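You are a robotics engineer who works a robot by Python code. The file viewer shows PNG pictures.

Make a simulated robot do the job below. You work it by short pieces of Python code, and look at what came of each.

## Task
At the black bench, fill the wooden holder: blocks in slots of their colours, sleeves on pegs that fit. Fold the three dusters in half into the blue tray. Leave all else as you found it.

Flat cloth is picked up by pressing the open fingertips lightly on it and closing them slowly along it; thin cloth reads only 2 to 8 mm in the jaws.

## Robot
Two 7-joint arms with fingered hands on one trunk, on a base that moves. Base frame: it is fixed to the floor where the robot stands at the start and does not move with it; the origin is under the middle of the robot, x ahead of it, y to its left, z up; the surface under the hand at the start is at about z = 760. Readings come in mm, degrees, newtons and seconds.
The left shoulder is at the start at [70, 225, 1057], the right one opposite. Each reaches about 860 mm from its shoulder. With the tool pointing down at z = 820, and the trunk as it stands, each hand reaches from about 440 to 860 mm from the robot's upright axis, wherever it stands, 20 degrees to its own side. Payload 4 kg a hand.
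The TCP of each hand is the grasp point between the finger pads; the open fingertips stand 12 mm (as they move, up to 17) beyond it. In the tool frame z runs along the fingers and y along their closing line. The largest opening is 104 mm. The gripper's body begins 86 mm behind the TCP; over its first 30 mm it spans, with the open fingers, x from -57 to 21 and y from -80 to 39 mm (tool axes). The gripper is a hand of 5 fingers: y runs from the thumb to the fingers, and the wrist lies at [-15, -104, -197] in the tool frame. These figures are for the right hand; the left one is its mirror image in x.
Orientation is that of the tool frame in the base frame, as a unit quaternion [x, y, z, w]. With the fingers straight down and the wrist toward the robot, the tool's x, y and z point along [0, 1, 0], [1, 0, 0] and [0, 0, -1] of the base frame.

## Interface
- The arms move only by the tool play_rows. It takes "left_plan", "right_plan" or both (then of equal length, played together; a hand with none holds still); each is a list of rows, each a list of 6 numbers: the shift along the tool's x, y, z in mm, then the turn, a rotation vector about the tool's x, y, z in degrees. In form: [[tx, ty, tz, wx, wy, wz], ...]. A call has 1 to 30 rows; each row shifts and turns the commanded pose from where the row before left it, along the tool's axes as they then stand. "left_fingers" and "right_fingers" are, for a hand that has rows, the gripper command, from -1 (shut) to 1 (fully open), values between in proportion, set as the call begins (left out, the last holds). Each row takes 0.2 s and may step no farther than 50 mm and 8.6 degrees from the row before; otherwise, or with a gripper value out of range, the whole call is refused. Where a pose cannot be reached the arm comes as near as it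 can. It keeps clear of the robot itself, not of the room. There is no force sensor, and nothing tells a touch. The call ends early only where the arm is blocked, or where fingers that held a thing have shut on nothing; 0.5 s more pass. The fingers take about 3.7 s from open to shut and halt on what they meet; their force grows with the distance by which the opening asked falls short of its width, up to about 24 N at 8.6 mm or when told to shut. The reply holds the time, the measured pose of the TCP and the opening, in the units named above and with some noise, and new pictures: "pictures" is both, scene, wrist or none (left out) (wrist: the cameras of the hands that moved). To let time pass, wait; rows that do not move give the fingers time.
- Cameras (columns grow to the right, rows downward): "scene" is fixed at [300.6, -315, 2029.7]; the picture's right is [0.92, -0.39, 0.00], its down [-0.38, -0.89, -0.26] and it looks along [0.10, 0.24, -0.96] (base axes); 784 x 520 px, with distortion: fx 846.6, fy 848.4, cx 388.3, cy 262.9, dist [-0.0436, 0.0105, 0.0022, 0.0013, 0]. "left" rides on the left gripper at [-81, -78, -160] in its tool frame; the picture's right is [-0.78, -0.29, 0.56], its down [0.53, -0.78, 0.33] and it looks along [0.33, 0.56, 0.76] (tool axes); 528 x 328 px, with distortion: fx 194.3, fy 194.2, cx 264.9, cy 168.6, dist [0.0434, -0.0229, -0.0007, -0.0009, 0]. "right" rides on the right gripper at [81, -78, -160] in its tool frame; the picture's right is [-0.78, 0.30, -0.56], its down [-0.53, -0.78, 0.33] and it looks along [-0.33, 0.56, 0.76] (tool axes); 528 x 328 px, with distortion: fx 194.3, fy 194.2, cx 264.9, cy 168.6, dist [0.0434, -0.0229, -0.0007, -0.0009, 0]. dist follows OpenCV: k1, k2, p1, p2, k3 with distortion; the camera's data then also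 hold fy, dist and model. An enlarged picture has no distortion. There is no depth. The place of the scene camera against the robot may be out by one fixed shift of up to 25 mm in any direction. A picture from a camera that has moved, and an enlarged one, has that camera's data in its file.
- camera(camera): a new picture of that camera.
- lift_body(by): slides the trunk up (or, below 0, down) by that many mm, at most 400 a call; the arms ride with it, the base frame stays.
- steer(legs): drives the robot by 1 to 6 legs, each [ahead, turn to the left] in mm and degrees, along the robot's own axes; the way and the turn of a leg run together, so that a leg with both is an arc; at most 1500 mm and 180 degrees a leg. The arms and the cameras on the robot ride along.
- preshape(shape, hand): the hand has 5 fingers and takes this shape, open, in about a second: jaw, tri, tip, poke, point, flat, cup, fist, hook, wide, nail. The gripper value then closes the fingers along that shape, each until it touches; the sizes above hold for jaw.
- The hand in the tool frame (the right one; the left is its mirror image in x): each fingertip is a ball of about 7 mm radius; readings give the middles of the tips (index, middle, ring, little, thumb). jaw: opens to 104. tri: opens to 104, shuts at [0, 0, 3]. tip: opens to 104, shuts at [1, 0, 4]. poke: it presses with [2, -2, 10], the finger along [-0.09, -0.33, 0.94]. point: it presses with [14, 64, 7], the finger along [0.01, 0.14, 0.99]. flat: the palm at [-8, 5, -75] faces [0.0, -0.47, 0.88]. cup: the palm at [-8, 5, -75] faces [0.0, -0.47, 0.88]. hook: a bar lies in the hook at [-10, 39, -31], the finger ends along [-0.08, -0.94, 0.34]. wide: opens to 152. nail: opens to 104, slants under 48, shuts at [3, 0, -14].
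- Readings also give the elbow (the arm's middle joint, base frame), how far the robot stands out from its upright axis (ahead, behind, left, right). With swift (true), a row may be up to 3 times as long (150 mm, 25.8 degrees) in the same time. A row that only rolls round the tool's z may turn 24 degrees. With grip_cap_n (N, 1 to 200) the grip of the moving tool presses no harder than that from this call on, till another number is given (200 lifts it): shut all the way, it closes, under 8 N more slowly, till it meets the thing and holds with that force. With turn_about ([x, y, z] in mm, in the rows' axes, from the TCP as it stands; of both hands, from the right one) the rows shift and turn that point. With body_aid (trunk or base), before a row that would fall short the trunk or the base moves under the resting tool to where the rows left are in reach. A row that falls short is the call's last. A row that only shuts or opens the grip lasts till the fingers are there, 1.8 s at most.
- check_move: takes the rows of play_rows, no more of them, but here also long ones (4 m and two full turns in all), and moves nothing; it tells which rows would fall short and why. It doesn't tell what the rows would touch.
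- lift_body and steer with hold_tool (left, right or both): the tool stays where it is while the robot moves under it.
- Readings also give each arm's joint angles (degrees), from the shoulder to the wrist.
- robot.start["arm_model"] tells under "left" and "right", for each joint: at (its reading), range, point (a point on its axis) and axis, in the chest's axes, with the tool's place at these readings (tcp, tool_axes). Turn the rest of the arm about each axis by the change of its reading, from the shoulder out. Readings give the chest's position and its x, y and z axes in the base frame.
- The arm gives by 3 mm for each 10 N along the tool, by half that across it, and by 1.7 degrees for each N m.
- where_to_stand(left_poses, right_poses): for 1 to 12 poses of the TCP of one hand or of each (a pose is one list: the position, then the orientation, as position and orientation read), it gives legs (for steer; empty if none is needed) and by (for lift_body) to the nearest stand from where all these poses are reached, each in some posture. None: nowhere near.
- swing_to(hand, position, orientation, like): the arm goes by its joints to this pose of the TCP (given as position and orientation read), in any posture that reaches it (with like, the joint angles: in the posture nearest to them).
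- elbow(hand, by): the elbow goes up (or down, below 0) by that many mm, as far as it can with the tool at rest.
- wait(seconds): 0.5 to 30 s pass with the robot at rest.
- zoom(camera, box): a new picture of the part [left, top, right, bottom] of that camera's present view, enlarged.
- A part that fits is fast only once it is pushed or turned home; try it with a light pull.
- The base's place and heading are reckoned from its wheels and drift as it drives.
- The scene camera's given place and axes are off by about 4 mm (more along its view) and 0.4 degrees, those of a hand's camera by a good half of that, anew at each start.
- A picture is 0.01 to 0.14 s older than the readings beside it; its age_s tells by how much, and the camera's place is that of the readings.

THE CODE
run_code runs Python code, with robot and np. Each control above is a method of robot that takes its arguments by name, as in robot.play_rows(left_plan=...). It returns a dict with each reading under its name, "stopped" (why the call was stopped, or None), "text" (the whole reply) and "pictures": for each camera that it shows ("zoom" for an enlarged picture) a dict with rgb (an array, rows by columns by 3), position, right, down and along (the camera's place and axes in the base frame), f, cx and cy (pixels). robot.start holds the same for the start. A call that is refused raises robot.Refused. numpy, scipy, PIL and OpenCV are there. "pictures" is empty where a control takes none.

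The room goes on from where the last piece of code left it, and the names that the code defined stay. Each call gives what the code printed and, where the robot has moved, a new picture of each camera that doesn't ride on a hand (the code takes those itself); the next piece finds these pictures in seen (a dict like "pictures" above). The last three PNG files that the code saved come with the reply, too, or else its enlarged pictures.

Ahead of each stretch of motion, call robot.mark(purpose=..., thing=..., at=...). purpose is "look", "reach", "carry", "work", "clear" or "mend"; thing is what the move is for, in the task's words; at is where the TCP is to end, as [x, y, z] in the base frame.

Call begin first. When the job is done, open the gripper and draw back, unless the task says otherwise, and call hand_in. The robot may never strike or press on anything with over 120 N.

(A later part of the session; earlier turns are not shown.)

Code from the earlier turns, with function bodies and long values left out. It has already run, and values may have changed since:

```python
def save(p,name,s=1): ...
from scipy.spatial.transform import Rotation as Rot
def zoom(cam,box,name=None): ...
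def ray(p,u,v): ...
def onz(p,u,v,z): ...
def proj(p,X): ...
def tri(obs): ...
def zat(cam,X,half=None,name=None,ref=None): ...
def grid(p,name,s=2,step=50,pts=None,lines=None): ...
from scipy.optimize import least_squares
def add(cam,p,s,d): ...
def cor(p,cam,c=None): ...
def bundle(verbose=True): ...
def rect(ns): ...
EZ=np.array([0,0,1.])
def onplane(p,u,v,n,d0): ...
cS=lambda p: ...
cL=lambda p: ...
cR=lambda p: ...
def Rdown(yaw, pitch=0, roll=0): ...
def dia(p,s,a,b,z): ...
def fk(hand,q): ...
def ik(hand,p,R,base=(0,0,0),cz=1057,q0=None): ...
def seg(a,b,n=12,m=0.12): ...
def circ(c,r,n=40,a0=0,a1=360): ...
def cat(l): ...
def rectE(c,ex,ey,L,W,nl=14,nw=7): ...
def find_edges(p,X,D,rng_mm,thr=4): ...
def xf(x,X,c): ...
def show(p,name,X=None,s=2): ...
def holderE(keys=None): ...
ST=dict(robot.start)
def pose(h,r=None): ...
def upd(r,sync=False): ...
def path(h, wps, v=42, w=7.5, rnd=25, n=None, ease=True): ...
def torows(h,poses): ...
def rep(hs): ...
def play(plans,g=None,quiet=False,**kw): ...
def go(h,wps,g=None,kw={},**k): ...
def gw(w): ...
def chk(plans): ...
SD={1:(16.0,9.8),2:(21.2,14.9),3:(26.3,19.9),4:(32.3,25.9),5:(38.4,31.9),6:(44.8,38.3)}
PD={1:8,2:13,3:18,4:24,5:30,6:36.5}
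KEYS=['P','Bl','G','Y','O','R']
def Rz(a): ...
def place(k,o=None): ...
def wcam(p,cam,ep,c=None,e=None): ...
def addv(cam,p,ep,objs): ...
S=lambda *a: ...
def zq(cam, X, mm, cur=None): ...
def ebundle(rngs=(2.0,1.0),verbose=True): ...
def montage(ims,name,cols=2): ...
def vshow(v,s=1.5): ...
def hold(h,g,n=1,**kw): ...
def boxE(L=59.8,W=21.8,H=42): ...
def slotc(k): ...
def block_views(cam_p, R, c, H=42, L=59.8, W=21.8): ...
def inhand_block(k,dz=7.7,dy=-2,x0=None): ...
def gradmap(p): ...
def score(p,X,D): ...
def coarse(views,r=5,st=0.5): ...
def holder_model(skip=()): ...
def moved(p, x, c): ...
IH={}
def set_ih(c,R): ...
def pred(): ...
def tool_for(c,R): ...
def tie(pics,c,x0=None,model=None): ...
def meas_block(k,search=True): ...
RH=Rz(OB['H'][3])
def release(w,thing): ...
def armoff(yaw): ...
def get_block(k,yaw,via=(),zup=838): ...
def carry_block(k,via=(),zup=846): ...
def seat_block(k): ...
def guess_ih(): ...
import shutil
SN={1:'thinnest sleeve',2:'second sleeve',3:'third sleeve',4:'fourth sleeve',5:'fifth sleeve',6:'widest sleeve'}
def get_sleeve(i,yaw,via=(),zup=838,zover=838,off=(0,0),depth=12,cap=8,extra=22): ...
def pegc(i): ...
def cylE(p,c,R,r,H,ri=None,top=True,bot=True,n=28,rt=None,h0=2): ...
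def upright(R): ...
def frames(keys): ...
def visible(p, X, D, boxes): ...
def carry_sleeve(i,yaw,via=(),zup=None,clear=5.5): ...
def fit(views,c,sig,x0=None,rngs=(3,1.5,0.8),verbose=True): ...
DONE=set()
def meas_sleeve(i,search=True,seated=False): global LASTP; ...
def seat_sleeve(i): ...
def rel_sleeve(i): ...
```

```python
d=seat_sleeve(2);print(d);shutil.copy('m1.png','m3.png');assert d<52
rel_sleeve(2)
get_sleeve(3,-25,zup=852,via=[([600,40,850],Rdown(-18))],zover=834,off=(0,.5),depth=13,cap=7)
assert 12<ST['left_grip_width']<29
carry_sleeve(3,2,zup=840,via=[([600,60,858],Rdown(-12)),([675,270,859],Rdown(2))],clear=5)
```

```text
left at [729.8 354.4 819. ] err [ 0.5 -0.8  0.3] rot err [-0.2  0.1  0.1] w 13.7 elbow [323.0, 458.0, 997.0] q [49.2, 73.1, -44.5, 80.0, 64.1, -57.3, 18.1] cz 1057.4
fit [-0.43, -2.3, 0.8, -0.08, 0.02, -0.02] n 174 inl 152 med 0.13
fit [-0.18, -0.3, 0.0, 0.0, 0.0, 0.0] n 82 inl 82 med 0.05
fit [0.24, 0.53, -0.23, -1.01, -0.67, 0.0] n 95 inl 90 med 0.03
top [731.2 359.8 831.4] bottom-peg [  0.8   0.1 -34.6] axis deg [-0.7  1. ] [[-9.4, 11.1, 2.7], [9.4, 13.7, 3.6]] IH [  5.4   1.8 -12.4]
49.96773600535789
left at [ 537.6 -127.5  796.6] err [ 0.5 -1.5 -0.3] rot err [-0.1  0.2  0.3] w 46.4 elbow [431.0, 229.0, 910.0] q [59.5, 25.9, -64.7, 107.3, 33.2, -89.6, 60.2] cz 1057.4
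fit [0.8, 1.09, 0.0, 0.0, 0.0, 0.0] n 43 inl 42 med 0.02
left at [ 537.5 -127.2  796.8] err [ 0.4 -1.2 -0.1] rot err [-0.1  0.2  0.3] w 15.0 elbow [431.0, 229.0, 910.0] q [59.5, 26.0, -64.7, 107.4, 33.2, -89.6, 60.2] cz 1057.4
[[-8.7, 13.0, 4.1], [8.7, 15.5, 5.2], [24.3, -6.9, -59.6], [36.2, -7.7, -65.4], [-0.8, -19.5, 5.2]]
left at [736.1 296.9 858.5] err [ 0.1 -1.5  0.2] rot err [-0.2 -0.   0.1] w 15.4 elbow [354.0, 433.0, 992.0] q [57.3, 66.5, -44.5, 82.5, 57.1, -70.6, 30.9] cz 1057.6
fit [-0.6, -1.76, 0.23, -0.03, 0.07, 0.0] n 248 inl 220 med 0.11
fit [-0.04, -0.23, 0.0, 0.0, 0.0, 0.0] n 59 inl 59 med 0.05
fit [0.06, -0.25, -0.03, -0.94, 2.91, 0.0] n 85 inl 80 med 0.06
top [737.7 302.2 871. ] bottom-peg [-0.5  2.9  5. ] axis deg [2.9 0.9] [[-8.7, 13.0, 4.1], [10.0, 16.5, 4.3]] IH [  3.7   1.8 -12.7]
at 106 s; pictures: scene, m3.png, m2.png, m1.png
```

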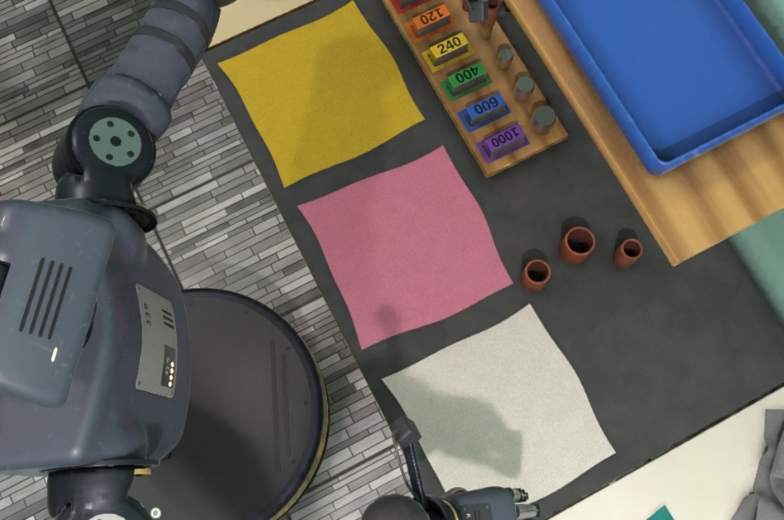

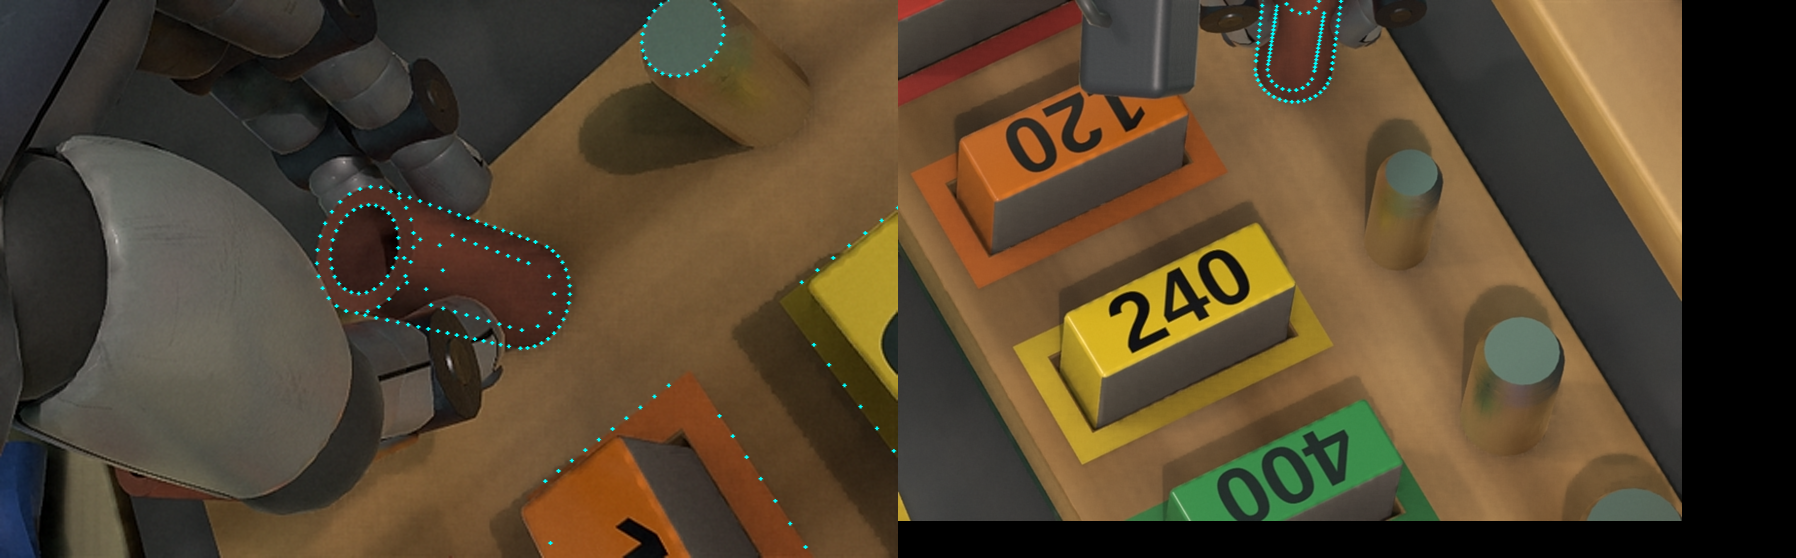

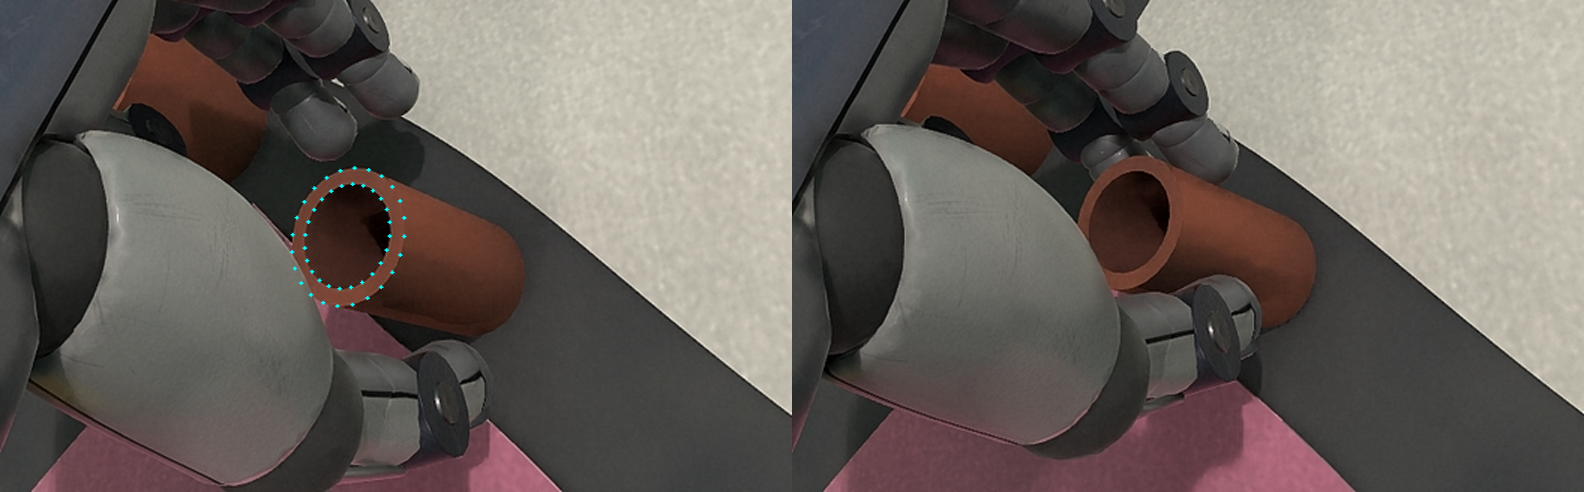

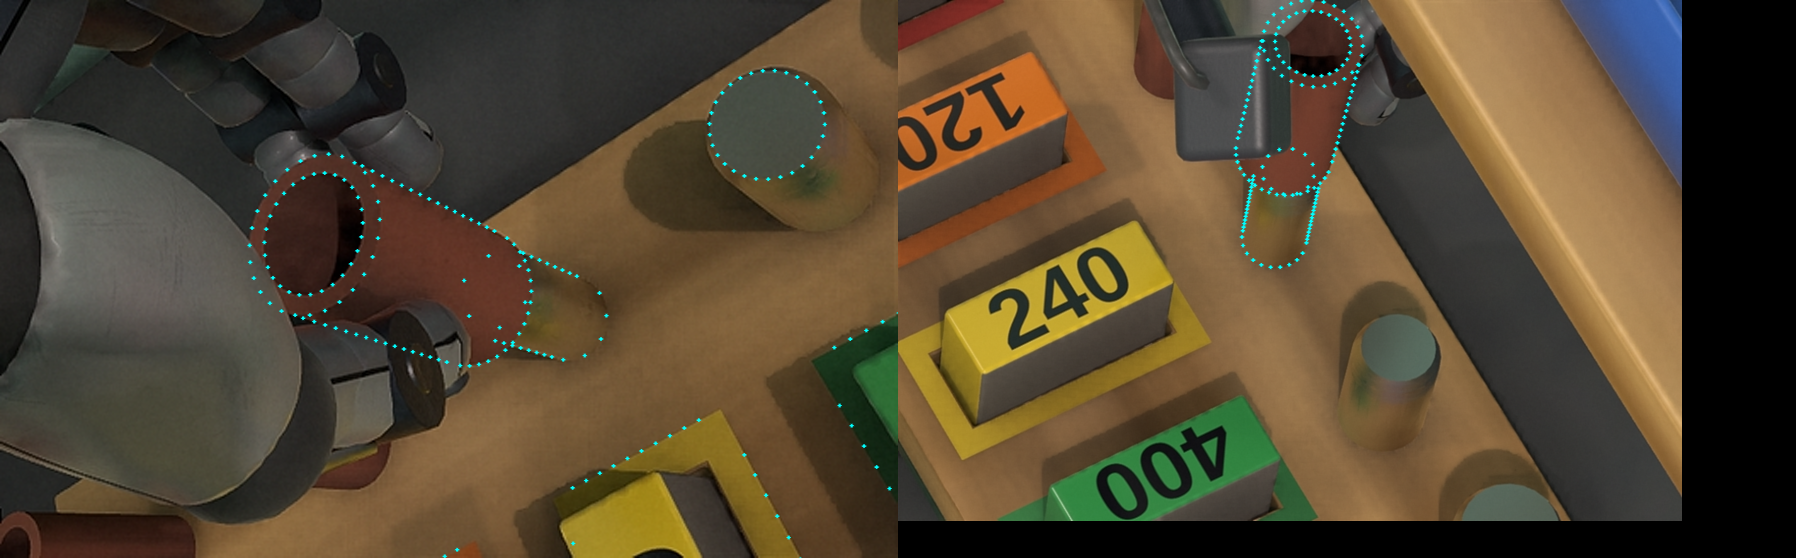

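```python
d=seat_sleeve(3);print(d);shutil.copy('m1.png','m3.png');assert d<52
rel_sleeve(3)
get_sleeve(4,0,zup=850,via=[([748,110,846],Rdown(0))],zover=834,off=(-1,.5),depth=13,cap=8,extra=19)
assert 18<ST['left_grip_width']<35
IH['c']=IH['c']+[2,1.5,0]
carry_sleeve(4,3,zup=838,via=[([765,-30,848],Rdown(0)),([700,70,857],None),([690,205,858],Rdown(3))],clear=5)
```

```text
left at [734.6 293.9 818.6] err [ 0.1 -1.  -0.2] rot err [-0.3 -0.1  0. ] w 15.4 elbow [342.0, 440.0, 981.0] q [50.9, 67.7, -45.5, 85.5, 52.7, -63.0, 36.0] cz 1057.6
fit [-0.44, -1.59, 0.68, -0.05, 0.04, 0.01] n 208 inl 196 med 0.1
fit [-0.12, -0.19, 0.0, 0.0, 0.0, 0.0] n 58 inl 55 med 0.07
fit [0.35, 0.26, -0.48, 0.09, -0.02, 0.0] n 87 inl 83 med 0.06
top [735.5 298.7 831.1] bottom-peg [ -0.1   0.3 -34.9] axis deg [-0.  -0.1] [[-8.7, 13.0, 4.1], [10.0, 16.5, 4.3]] IH [  3.9   1.7 -12.2]
49.71877474186738
left at [ 780.2 -129.1  796.9] err [ 0.6 -1.6  0. ] rot err [ 0.  -0.3  0.3] w 47.9 elbow [443.0, 93.0, 981.0] q [74.8, 3.4, -58.2, 35.7, 28.7, -68.6, 49.5] cz 1057.6
fit [-1.1, 0.88, 0.0, 0.0, 0.0, 0.0] n 37 inl 36 med 0.04
left at [ 780.4 -128.6  797. ] err [ 0.8 -1.1  0.1] rot err [-0.1 -0.2  0.3] w 26.2 elbow [444.0, 93.0, 981.0] q [74.8, 3.5, -58.1, 35.8, 28.7, -68.6, 49.5] cz 1057.6
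[[-8.0, 18.8, 4.6], [9.2, 19.6, 3.7], [24.1, -6.5, -61.0], [36.9, -7.8, -66.6], [0.8, -20.9, 3.2]]
left at [737.6 234.7 858.5] err [-0.1 -0.7  0.2] rot err [0.  0.  0.2] w 25.1 elbow [378.0, 404.0, 977.0] q [59.3, 59.6, -45.2, 85.3, 50.1, -76.5, 38.5] cz 1056.6
fit [-0.55, -1.09, 0.16, -0.03, 0.03, 0.0] n 251 inl 228 med 0.11
fit [-0.03, -0.17, 0.0, 0.0, 0.0, 0.0] n 46 inl 46 med 0.06
fit [0.44, -0.18, -0.19, -0.62, 2.96, 0.0] n 85 inl 83 med 0.07
top [740.7 239.4 870.8] bottom-peg [-2.1  0.8  4.9] axis deg [3.  0.6] [[-8.5, 17.7, 3.8], [9.2, 19.6, 3.7]] IH [  3.9   3.3 -12.5]
at 118 s; pictures: scene, m3.png, m2.png, m1.png
```

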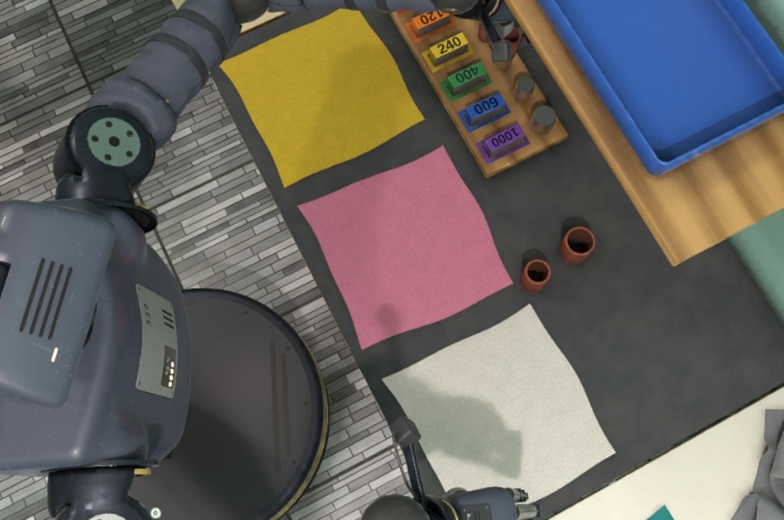

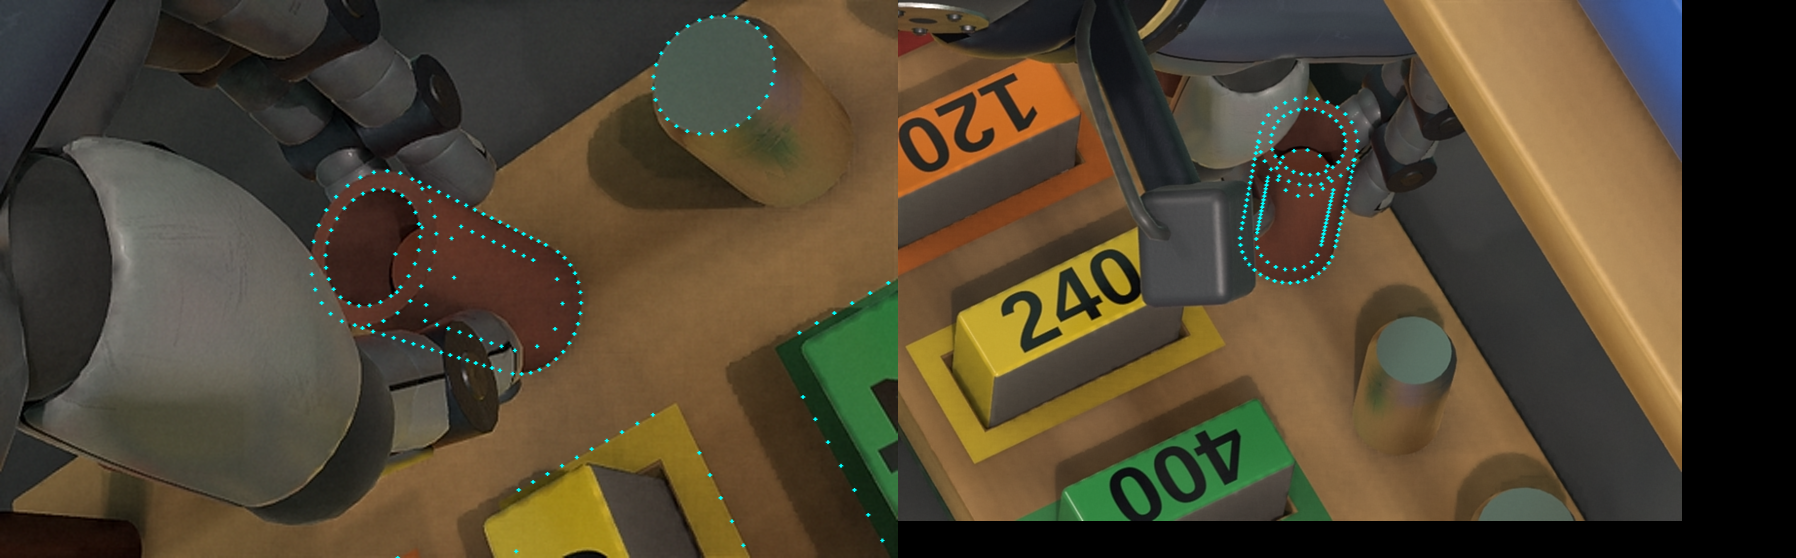

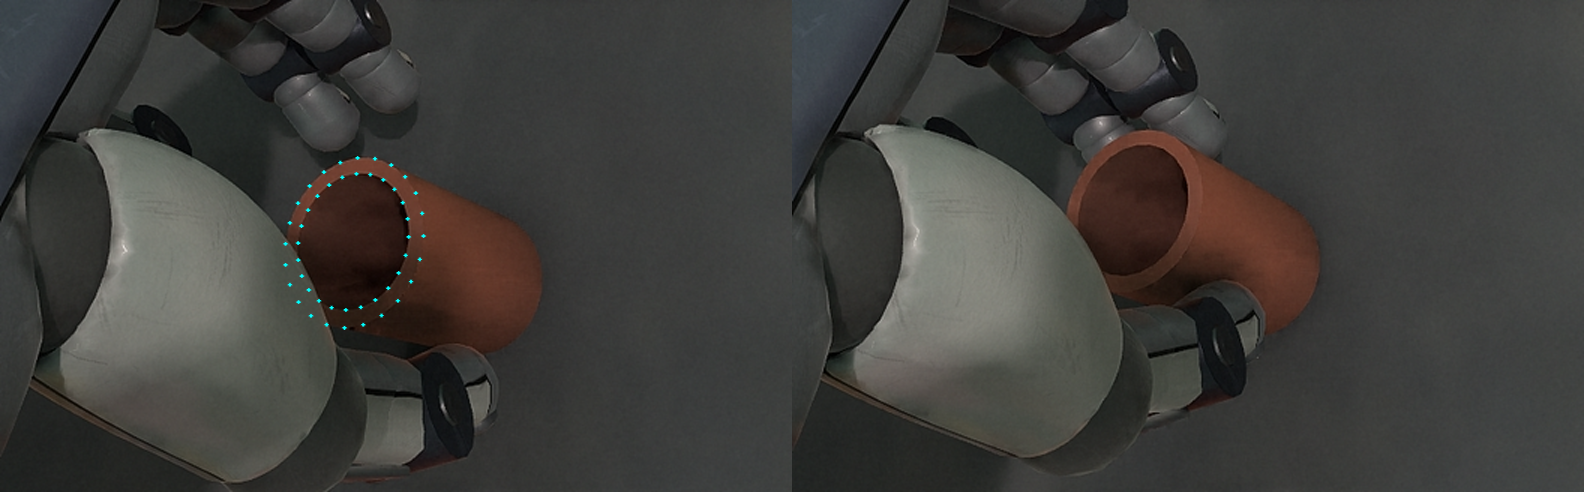

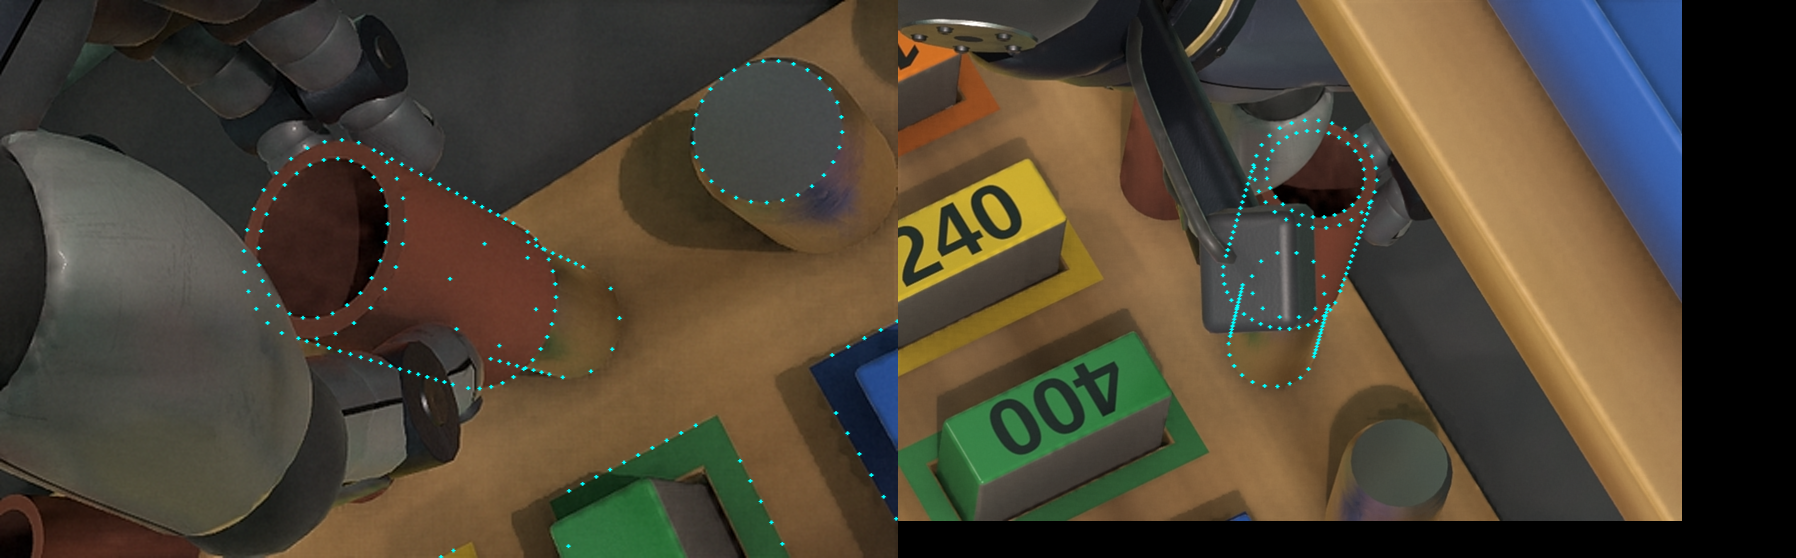

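```python
d=seat_sleeve(4);print(d);shutil.copy('m1.png','m3.png');assert d<52
rel_sleeve(4)
get_sleeve(5,-32,zup=850,via=[([670,60,848],Rdown(-16))],zover=834,off=(0,.5),depth=12.5,cap=8,extra=20)
assert 24<ST['left_grip_width']<41
IH['c']=IH['c']+[2,1.5,0]
carry_sleeve(5,3,zup=836,via=[([645,20,857],Rdown(-12)),([690,145,858],Rdown(3))],clear=5)
```

```text
left at [737.8 233.2 818.3] err [-0.1 -1.  -0.6] rot err [-0.4  0.   0.2] w 26.2 elbow [366.0, 411.0, 963.0] q [53.2, 60.5, -45.8, 87.5, 45.8, -69.4, 42.7] cz 1056.6
fit [-0.51, -0.95, 0.68, -0.06, 0.02, 0.0] n 209 inl 200 med 0.1
fit [-0.15, -0.17, 0.0, 0.0, 0.0, 0.0] n 46 inl 46 med 0.04
fit [0.07, 0.26, -0.78, 0.09, -0.35, 0.0] n 83 inl 79 med 0.06
top [739.9 237.9 830.8] bottom-peg [ -0.1  -0.2 -35.2] axis deg [-0.4 -0.1] [[-8.2, 18.6, 2.7], [8.1, 20.0, 3.9]] IH [  3.7   2.8 -11.8]
49.42216635284899
left at [ 633.1 -106.9  796.5] err [ 0.2 -1.7 -0.9] rot err [ 0.2 -0.  -0. ] w 56.4 elbow [435.0, 239.0, 921.0] q [60.9, 27.8, -58.7, 90.6, 40.8, -76.0, 38.1] cz 1057.3
fit [0.26, 0.54, 0.0, 0.0, 0.0, 0.0] n 38 inl 38 med 0.04
left at [ 633.3 -106.8  797.3] err [ 0.4 -1.6 -0.1] rot err [ 0.1 -0.2 -0. ] w 29.4 elbow [435.0, 239.0, 921.0] q [60.9, 27.8, -58.7, 90.7, 40.8, -76.1, 38.1] cz 1057.3
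[[-8.5, 18.8, 4.2], [9.2, 20.0, 4.1], [25.1, -6.7, -59.3], [36.8, -6.8, -65.7], [-0.3, -27.6, 2.5]]
left at [745.7 173.7 858.2] err [-0.3 -1.8 -0.6] rot err [-0.   0.2  0.1] w 30.4 elbow [405.0, 364.0, 967.0] q [62.0, 51.2, -46.5, 83.7, 44.6, -80.7, 42.1] cz 1056.8
fit [-0.88, -0.89, 0.69, -0.16, -0.04, -0.08] n 207 inl 197 med 0.11
fit [-0.07, -0.03, 0.0, 0.0, 0.0, 0.0] n 46 inl 44 med 0.05
fit [1.06, 1.49, -1.39, -2.2, 1.18, 0.0] n 78 inl 77 med 0.08
top [745.  177.8 869.6] bottom-peg [-1.  -1.9  3.7] axis deg [1.2 2.2] [[-9.1, 17.2, 3.7], [8.2, 19.6, 3.5]] IH [  2.3  -0.8 -10.8]
at 130 s; pictures: scene, m3.png, m2.png, m1.png
```

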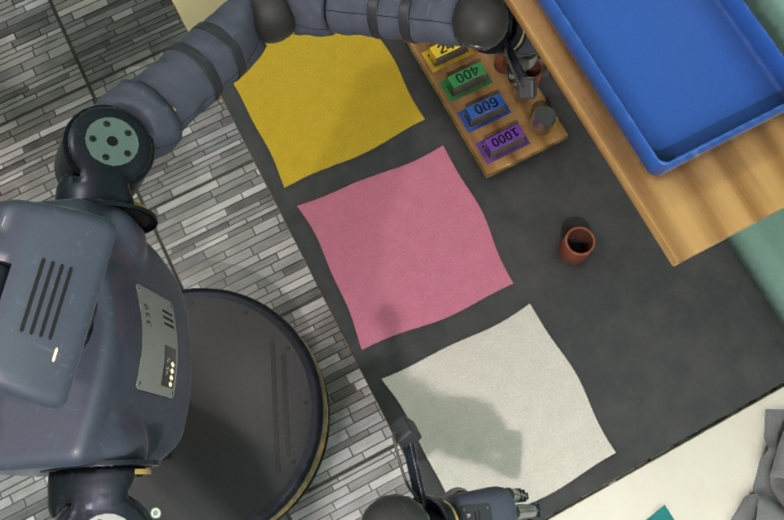

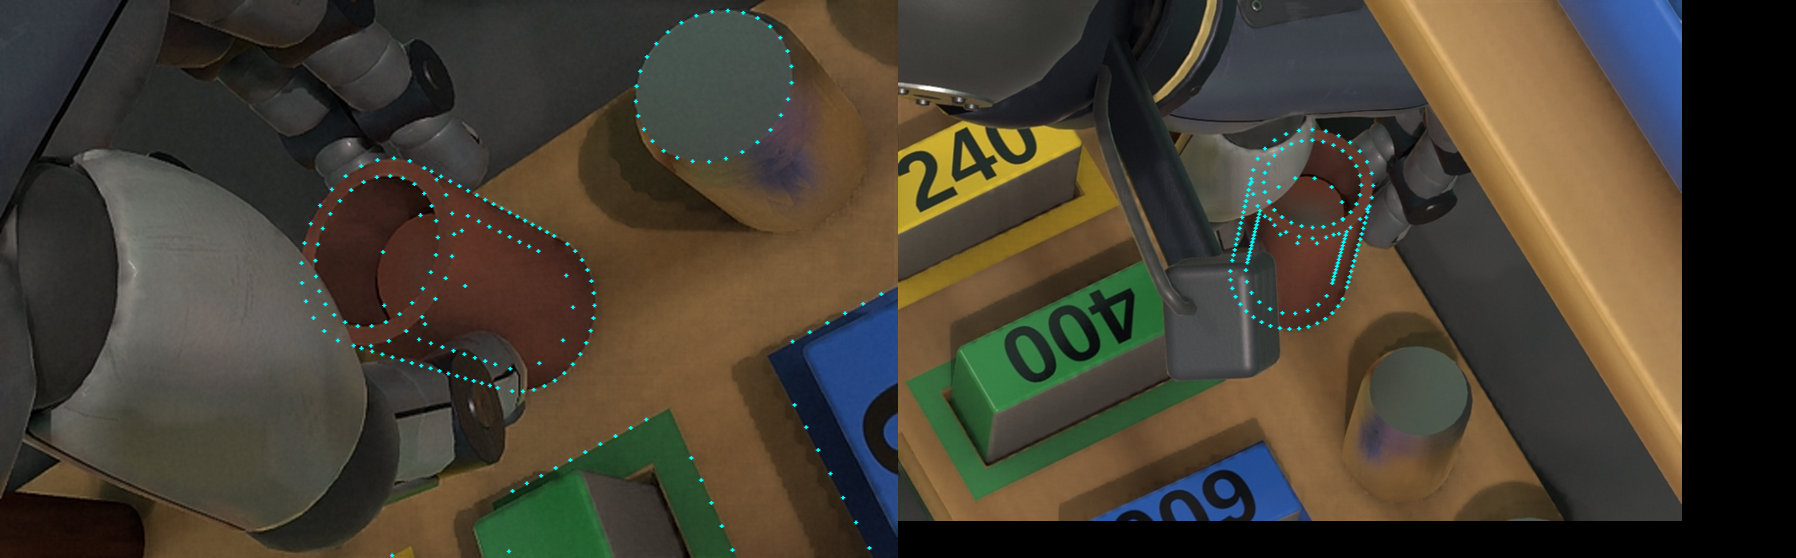

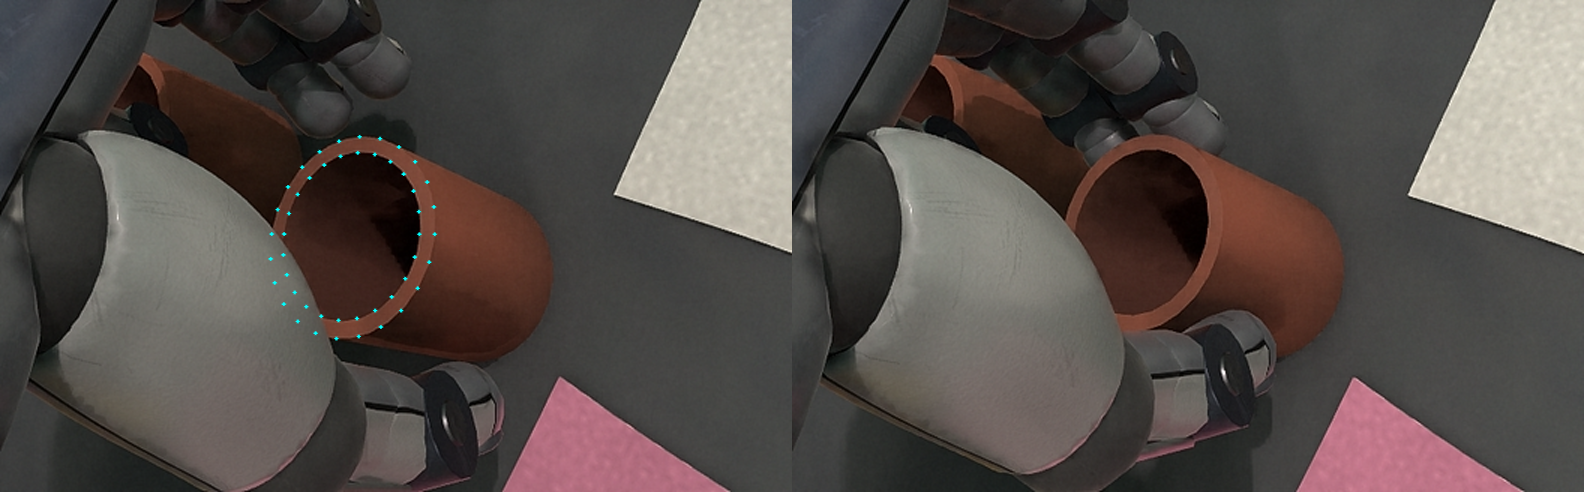

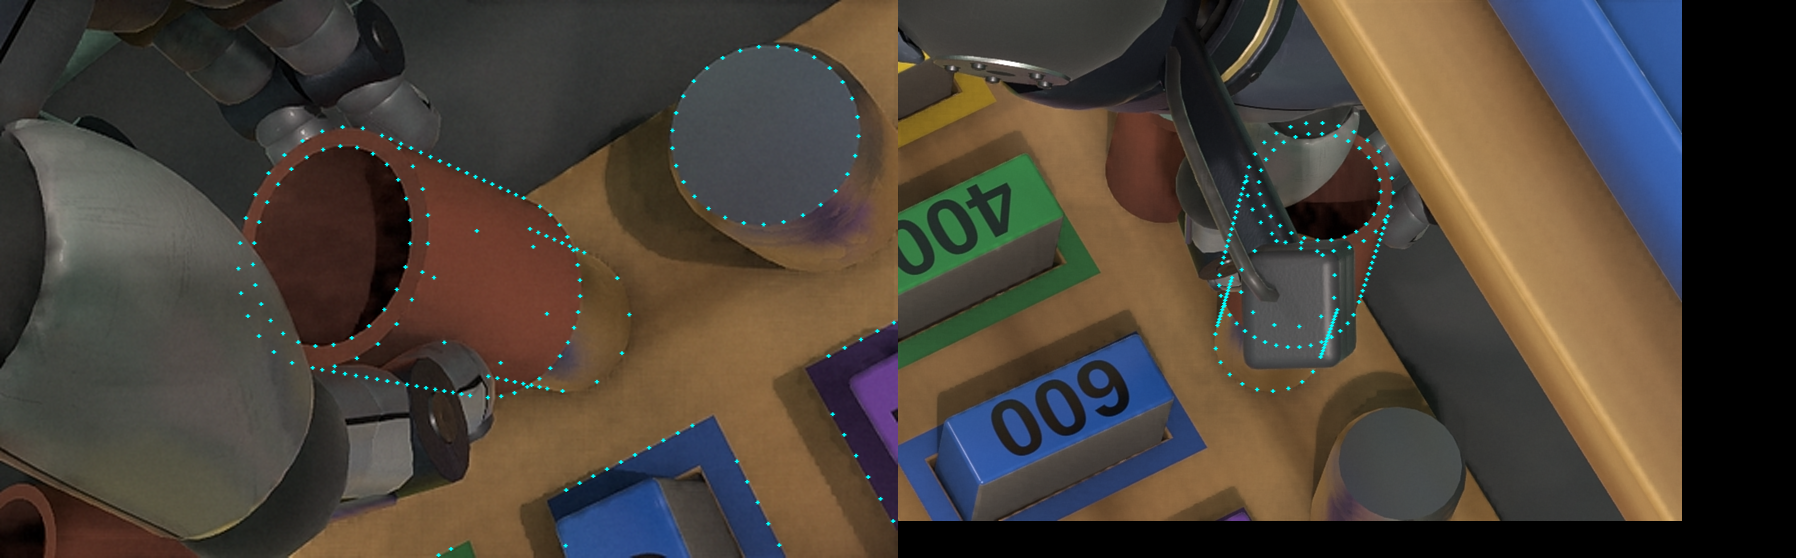

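```python
d=seat_sleeve(5);print(d);shutil.copy('m1.png','m3.png');assert d<52
rel_sleeve(5)
get_sleeve(6,-10,zup=850,via=[([725,30,846],Rdown(-5))],zover=834,off=(-.5,.5),depth=12,cap=8,extra=20)
assert 30<ST['left_grip_width']<48
IH['c']=IH['c']+[1.5,1.5,0]
carry_sleeve(6,3,zup=836,via=[([725,20,858],Rdown(-2))],clear=5)
```

```text
left at [746.  174.8 820.5] err [-0.1 -1.1 -0.2] rot err [ 0.2 -0.1 -0. ] w 30.0 elbow [398.9, 367.0, 956.0] q [58.8, 51.5, -49.4, 84.5, 40.8, -76.4, 44.8] cz 1057.3
fit [-0.92, -0.72, 0.9, -0.16, -0.06, -0.07] n 198 inl 195 med 0.11
fit [-0.11, 0.06, 0.0, 0.0, 0.0, 0.0] n 49 inl 49 med 0.05
fit [-0.08, 0.22, -0.38, 0.67, -0.78, 0.0] n 77 inl 73 med 0.08
top [744.9 178.5 831.2] bottom-peg [  0.6   1.3 -34.8] axis deg [-0.8 -0.7] [[-9.1, 17.2, 3.7], [9.2, 19.4, 4.4]] IH [  3.   -0.9 -10.4]
49.82241613244071
left at [712.5 -88.3 797.3] err [-0.3 -1.9 -0.6] rot err [-0.2 -0.3  0. ] w 64.4 elbow [445.0, 201.0, 937.0] q [65.5, 21.7, -58.6, 73.2, 32.9, -78.1, 50.2] cz 1056.9
fit [-0.58, 0.64, 0.0, 0.0, 0.0, 0.0] n 36 inl 33 med 0.14
left at [712.5 -88.  797.3] err [-0.3 -1.6 -0.6] rot err [-0.2 -0.1  0.1] w 36.9 elbow [445.0, 201.0, 936.0] q [65.5, 21.7, -58.6, 73.2, 33.0, -78.1, 50.2] cz 1056.9
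[[-9.0, 23.3, 3.7], [8.9, 24.7, 4.3], [25.5, -6.8, -59.9], [36.0, -6.9, -65.2], [-0.1, -29.1, 3.1]]
left at [749.  115.2 858.8] err [ 0.1 -0.8 -0.5] rot err [-0.3  0.2 -0. ] w 36.9 elbow [425.0, 324.0, 962.0] q [64.7, 43.6, -48.6, 81.5, 40.6, -83.4, 45.8] cz 1056.9
fit [-0.92, -0.43, 0.68, -0.04, -0.01, -0.05] n 92 inl 88 med 0.05
fit [-0.07, 0.1, 0.0, 0.0, 0.0, 0.0] n 41 inl 41 med 0.05
fit [0.27, 0.06, -0.16, 0.11, 0.33, 0.0] n 75 inl 72 med 0.07
top [748.9 118.  870.8] bottom-peg [-1.   0.7  4.8] axis deg [ 0.3 -0.1] [[-9.0, 23.3, 3.7], [8.7, 23.8, 3.6]] IH [  2.    0.1 -11.5]
at 140 s; pictures: scene, m3.png, m2.png, m1.png
```

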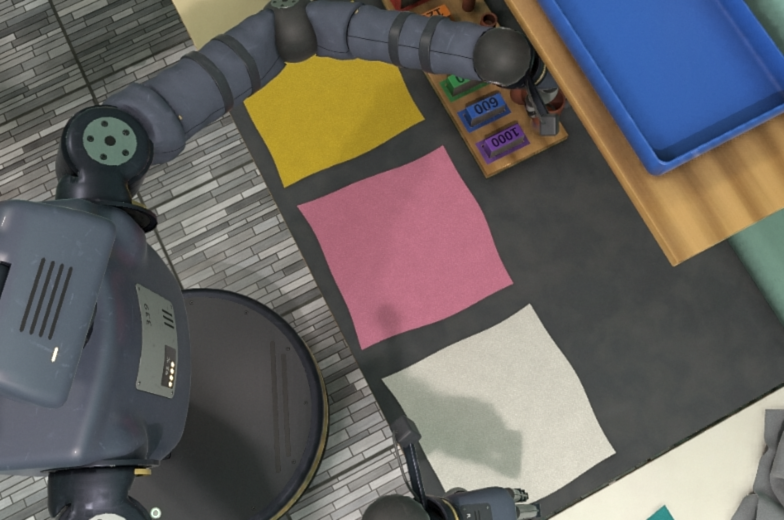

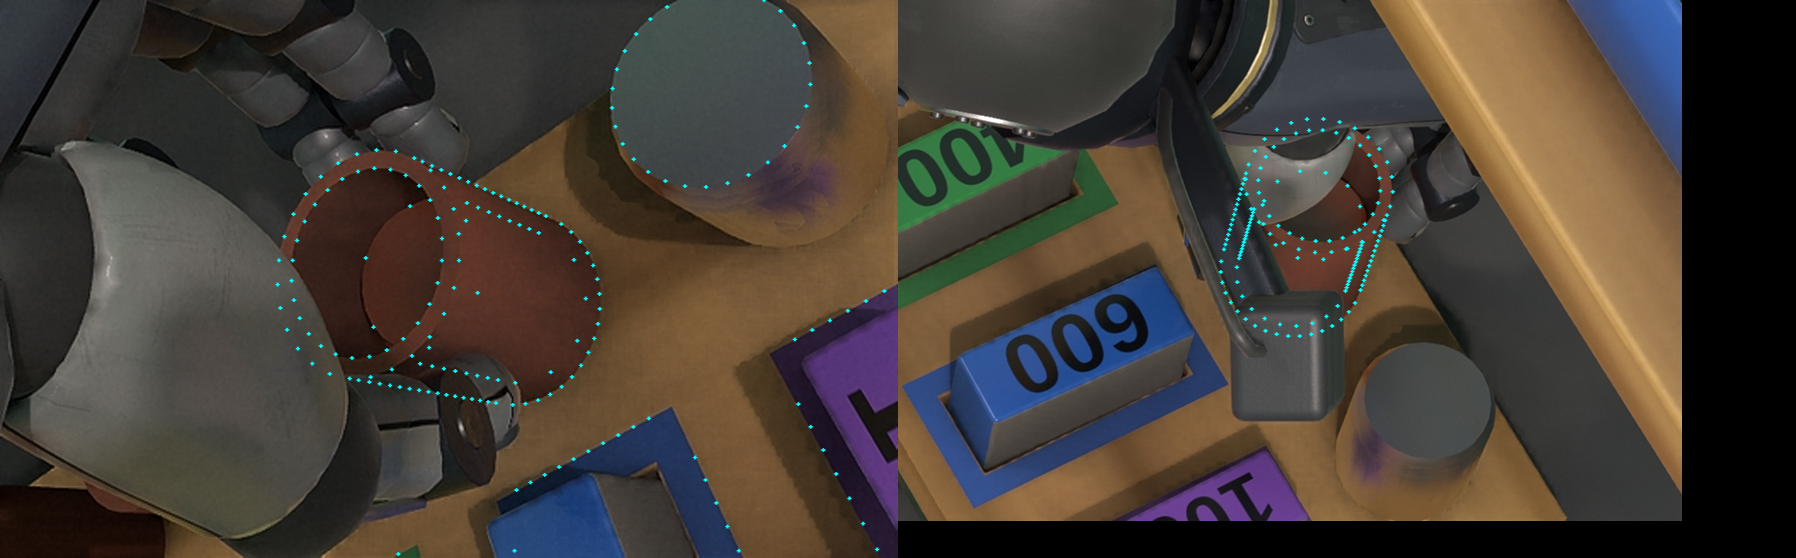

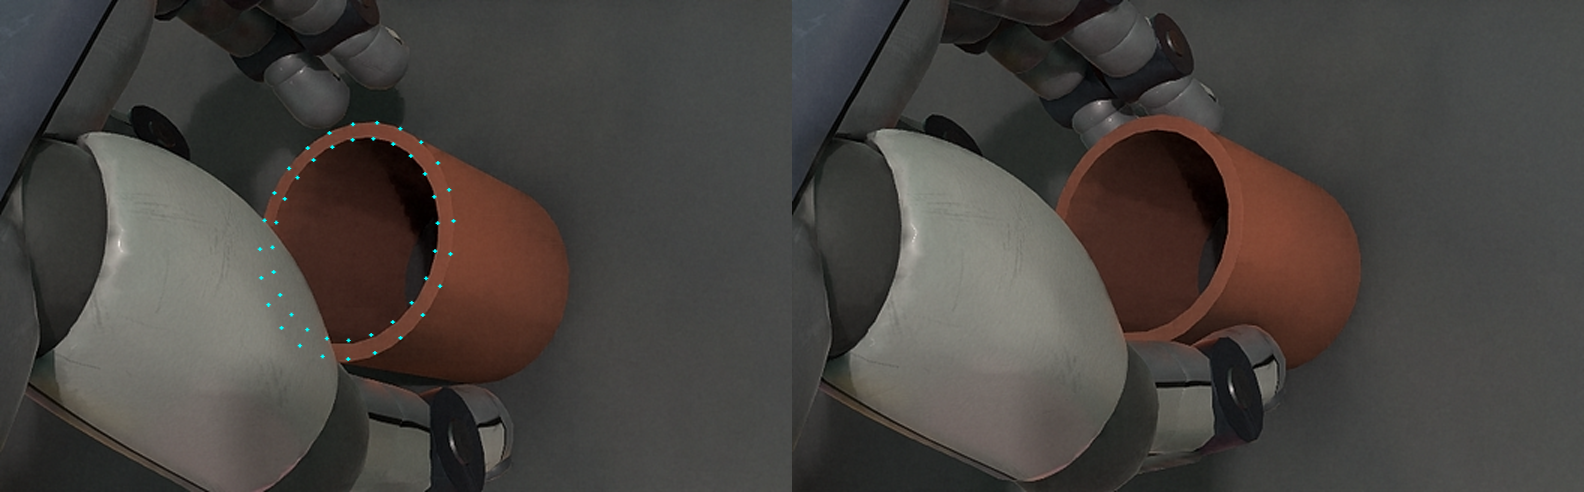

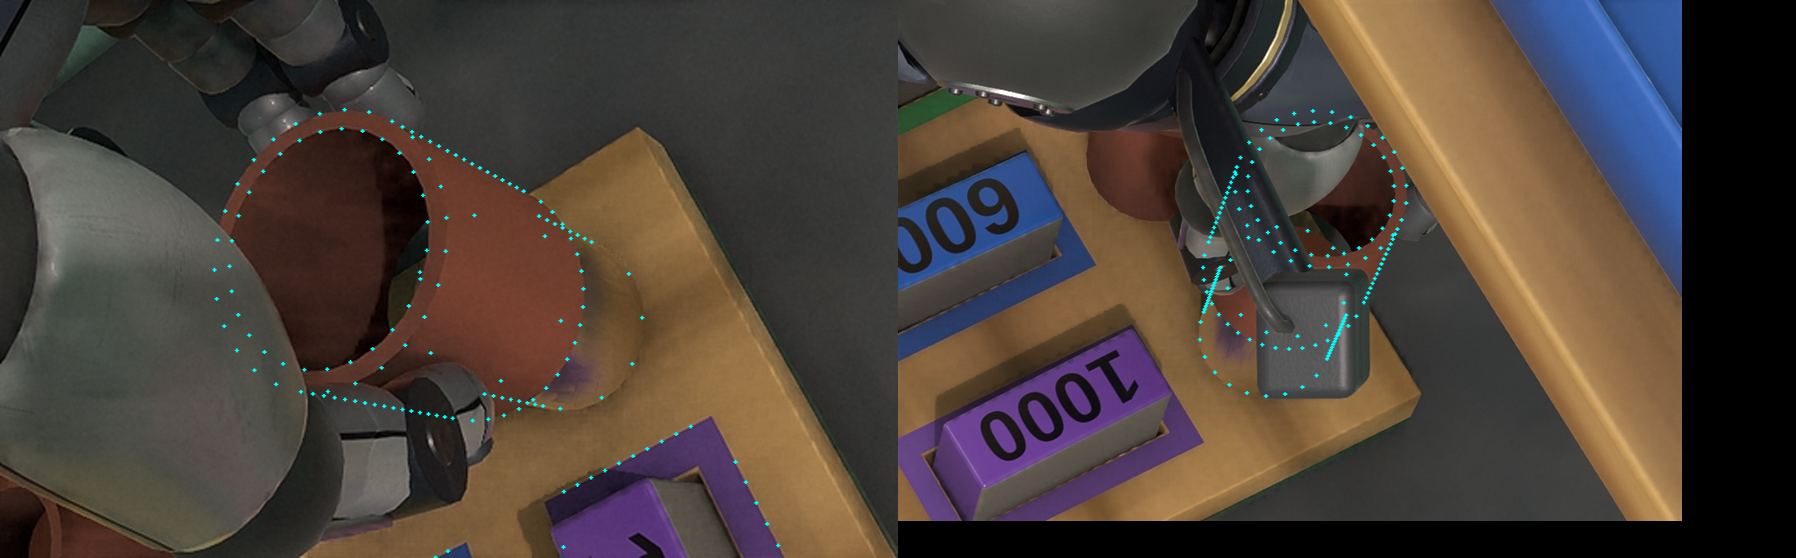

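```python
d=seat_sleeve(6);print(d)
D1=cS(zoom('scene',[280,130,540,360]));D2=cS(zoom('scene',[370,290,630,520]))
grid(D1,'m2.png');grid(D2,'m3.png')
```

```text
left at [750.  114.2 819.5] err [ 0.3 -1.2 -0.6] rot err [ 0.1 -0.2 -0.1] w 36.9 elbow [419.0, 328.0, 949.0] q [61.3, 43.9, -50.7, 81.3, 38.7, -78.6, 48.0] cz 1056.7
fit [-0.94, -0.24, 0.66, 0.05, 0.0, 0.01] n 87 inl 85 med 0.04
fit [-0.12, 0.12, 0.0, 0.0, 0.0, 0.0] n 49 inl 49 med 0.04
fit [-0.2, -0.2, 0.29, 0.36, -0.4, 0.0] n 74 inl 72 med 0.07
top [749.4 116.8 831.9] bottom-peg [  0.2  -0.4 -34.1] axis deg [-0.4 -0.4] [[-9.0, 23.3, 3.7], [8.8, 25.1, 4.0]] IH [  1.4  -0.1 -11.8]
50.494900136871934
at 143 s; pictures: scene, m1.png, m2.png, m3.png
```

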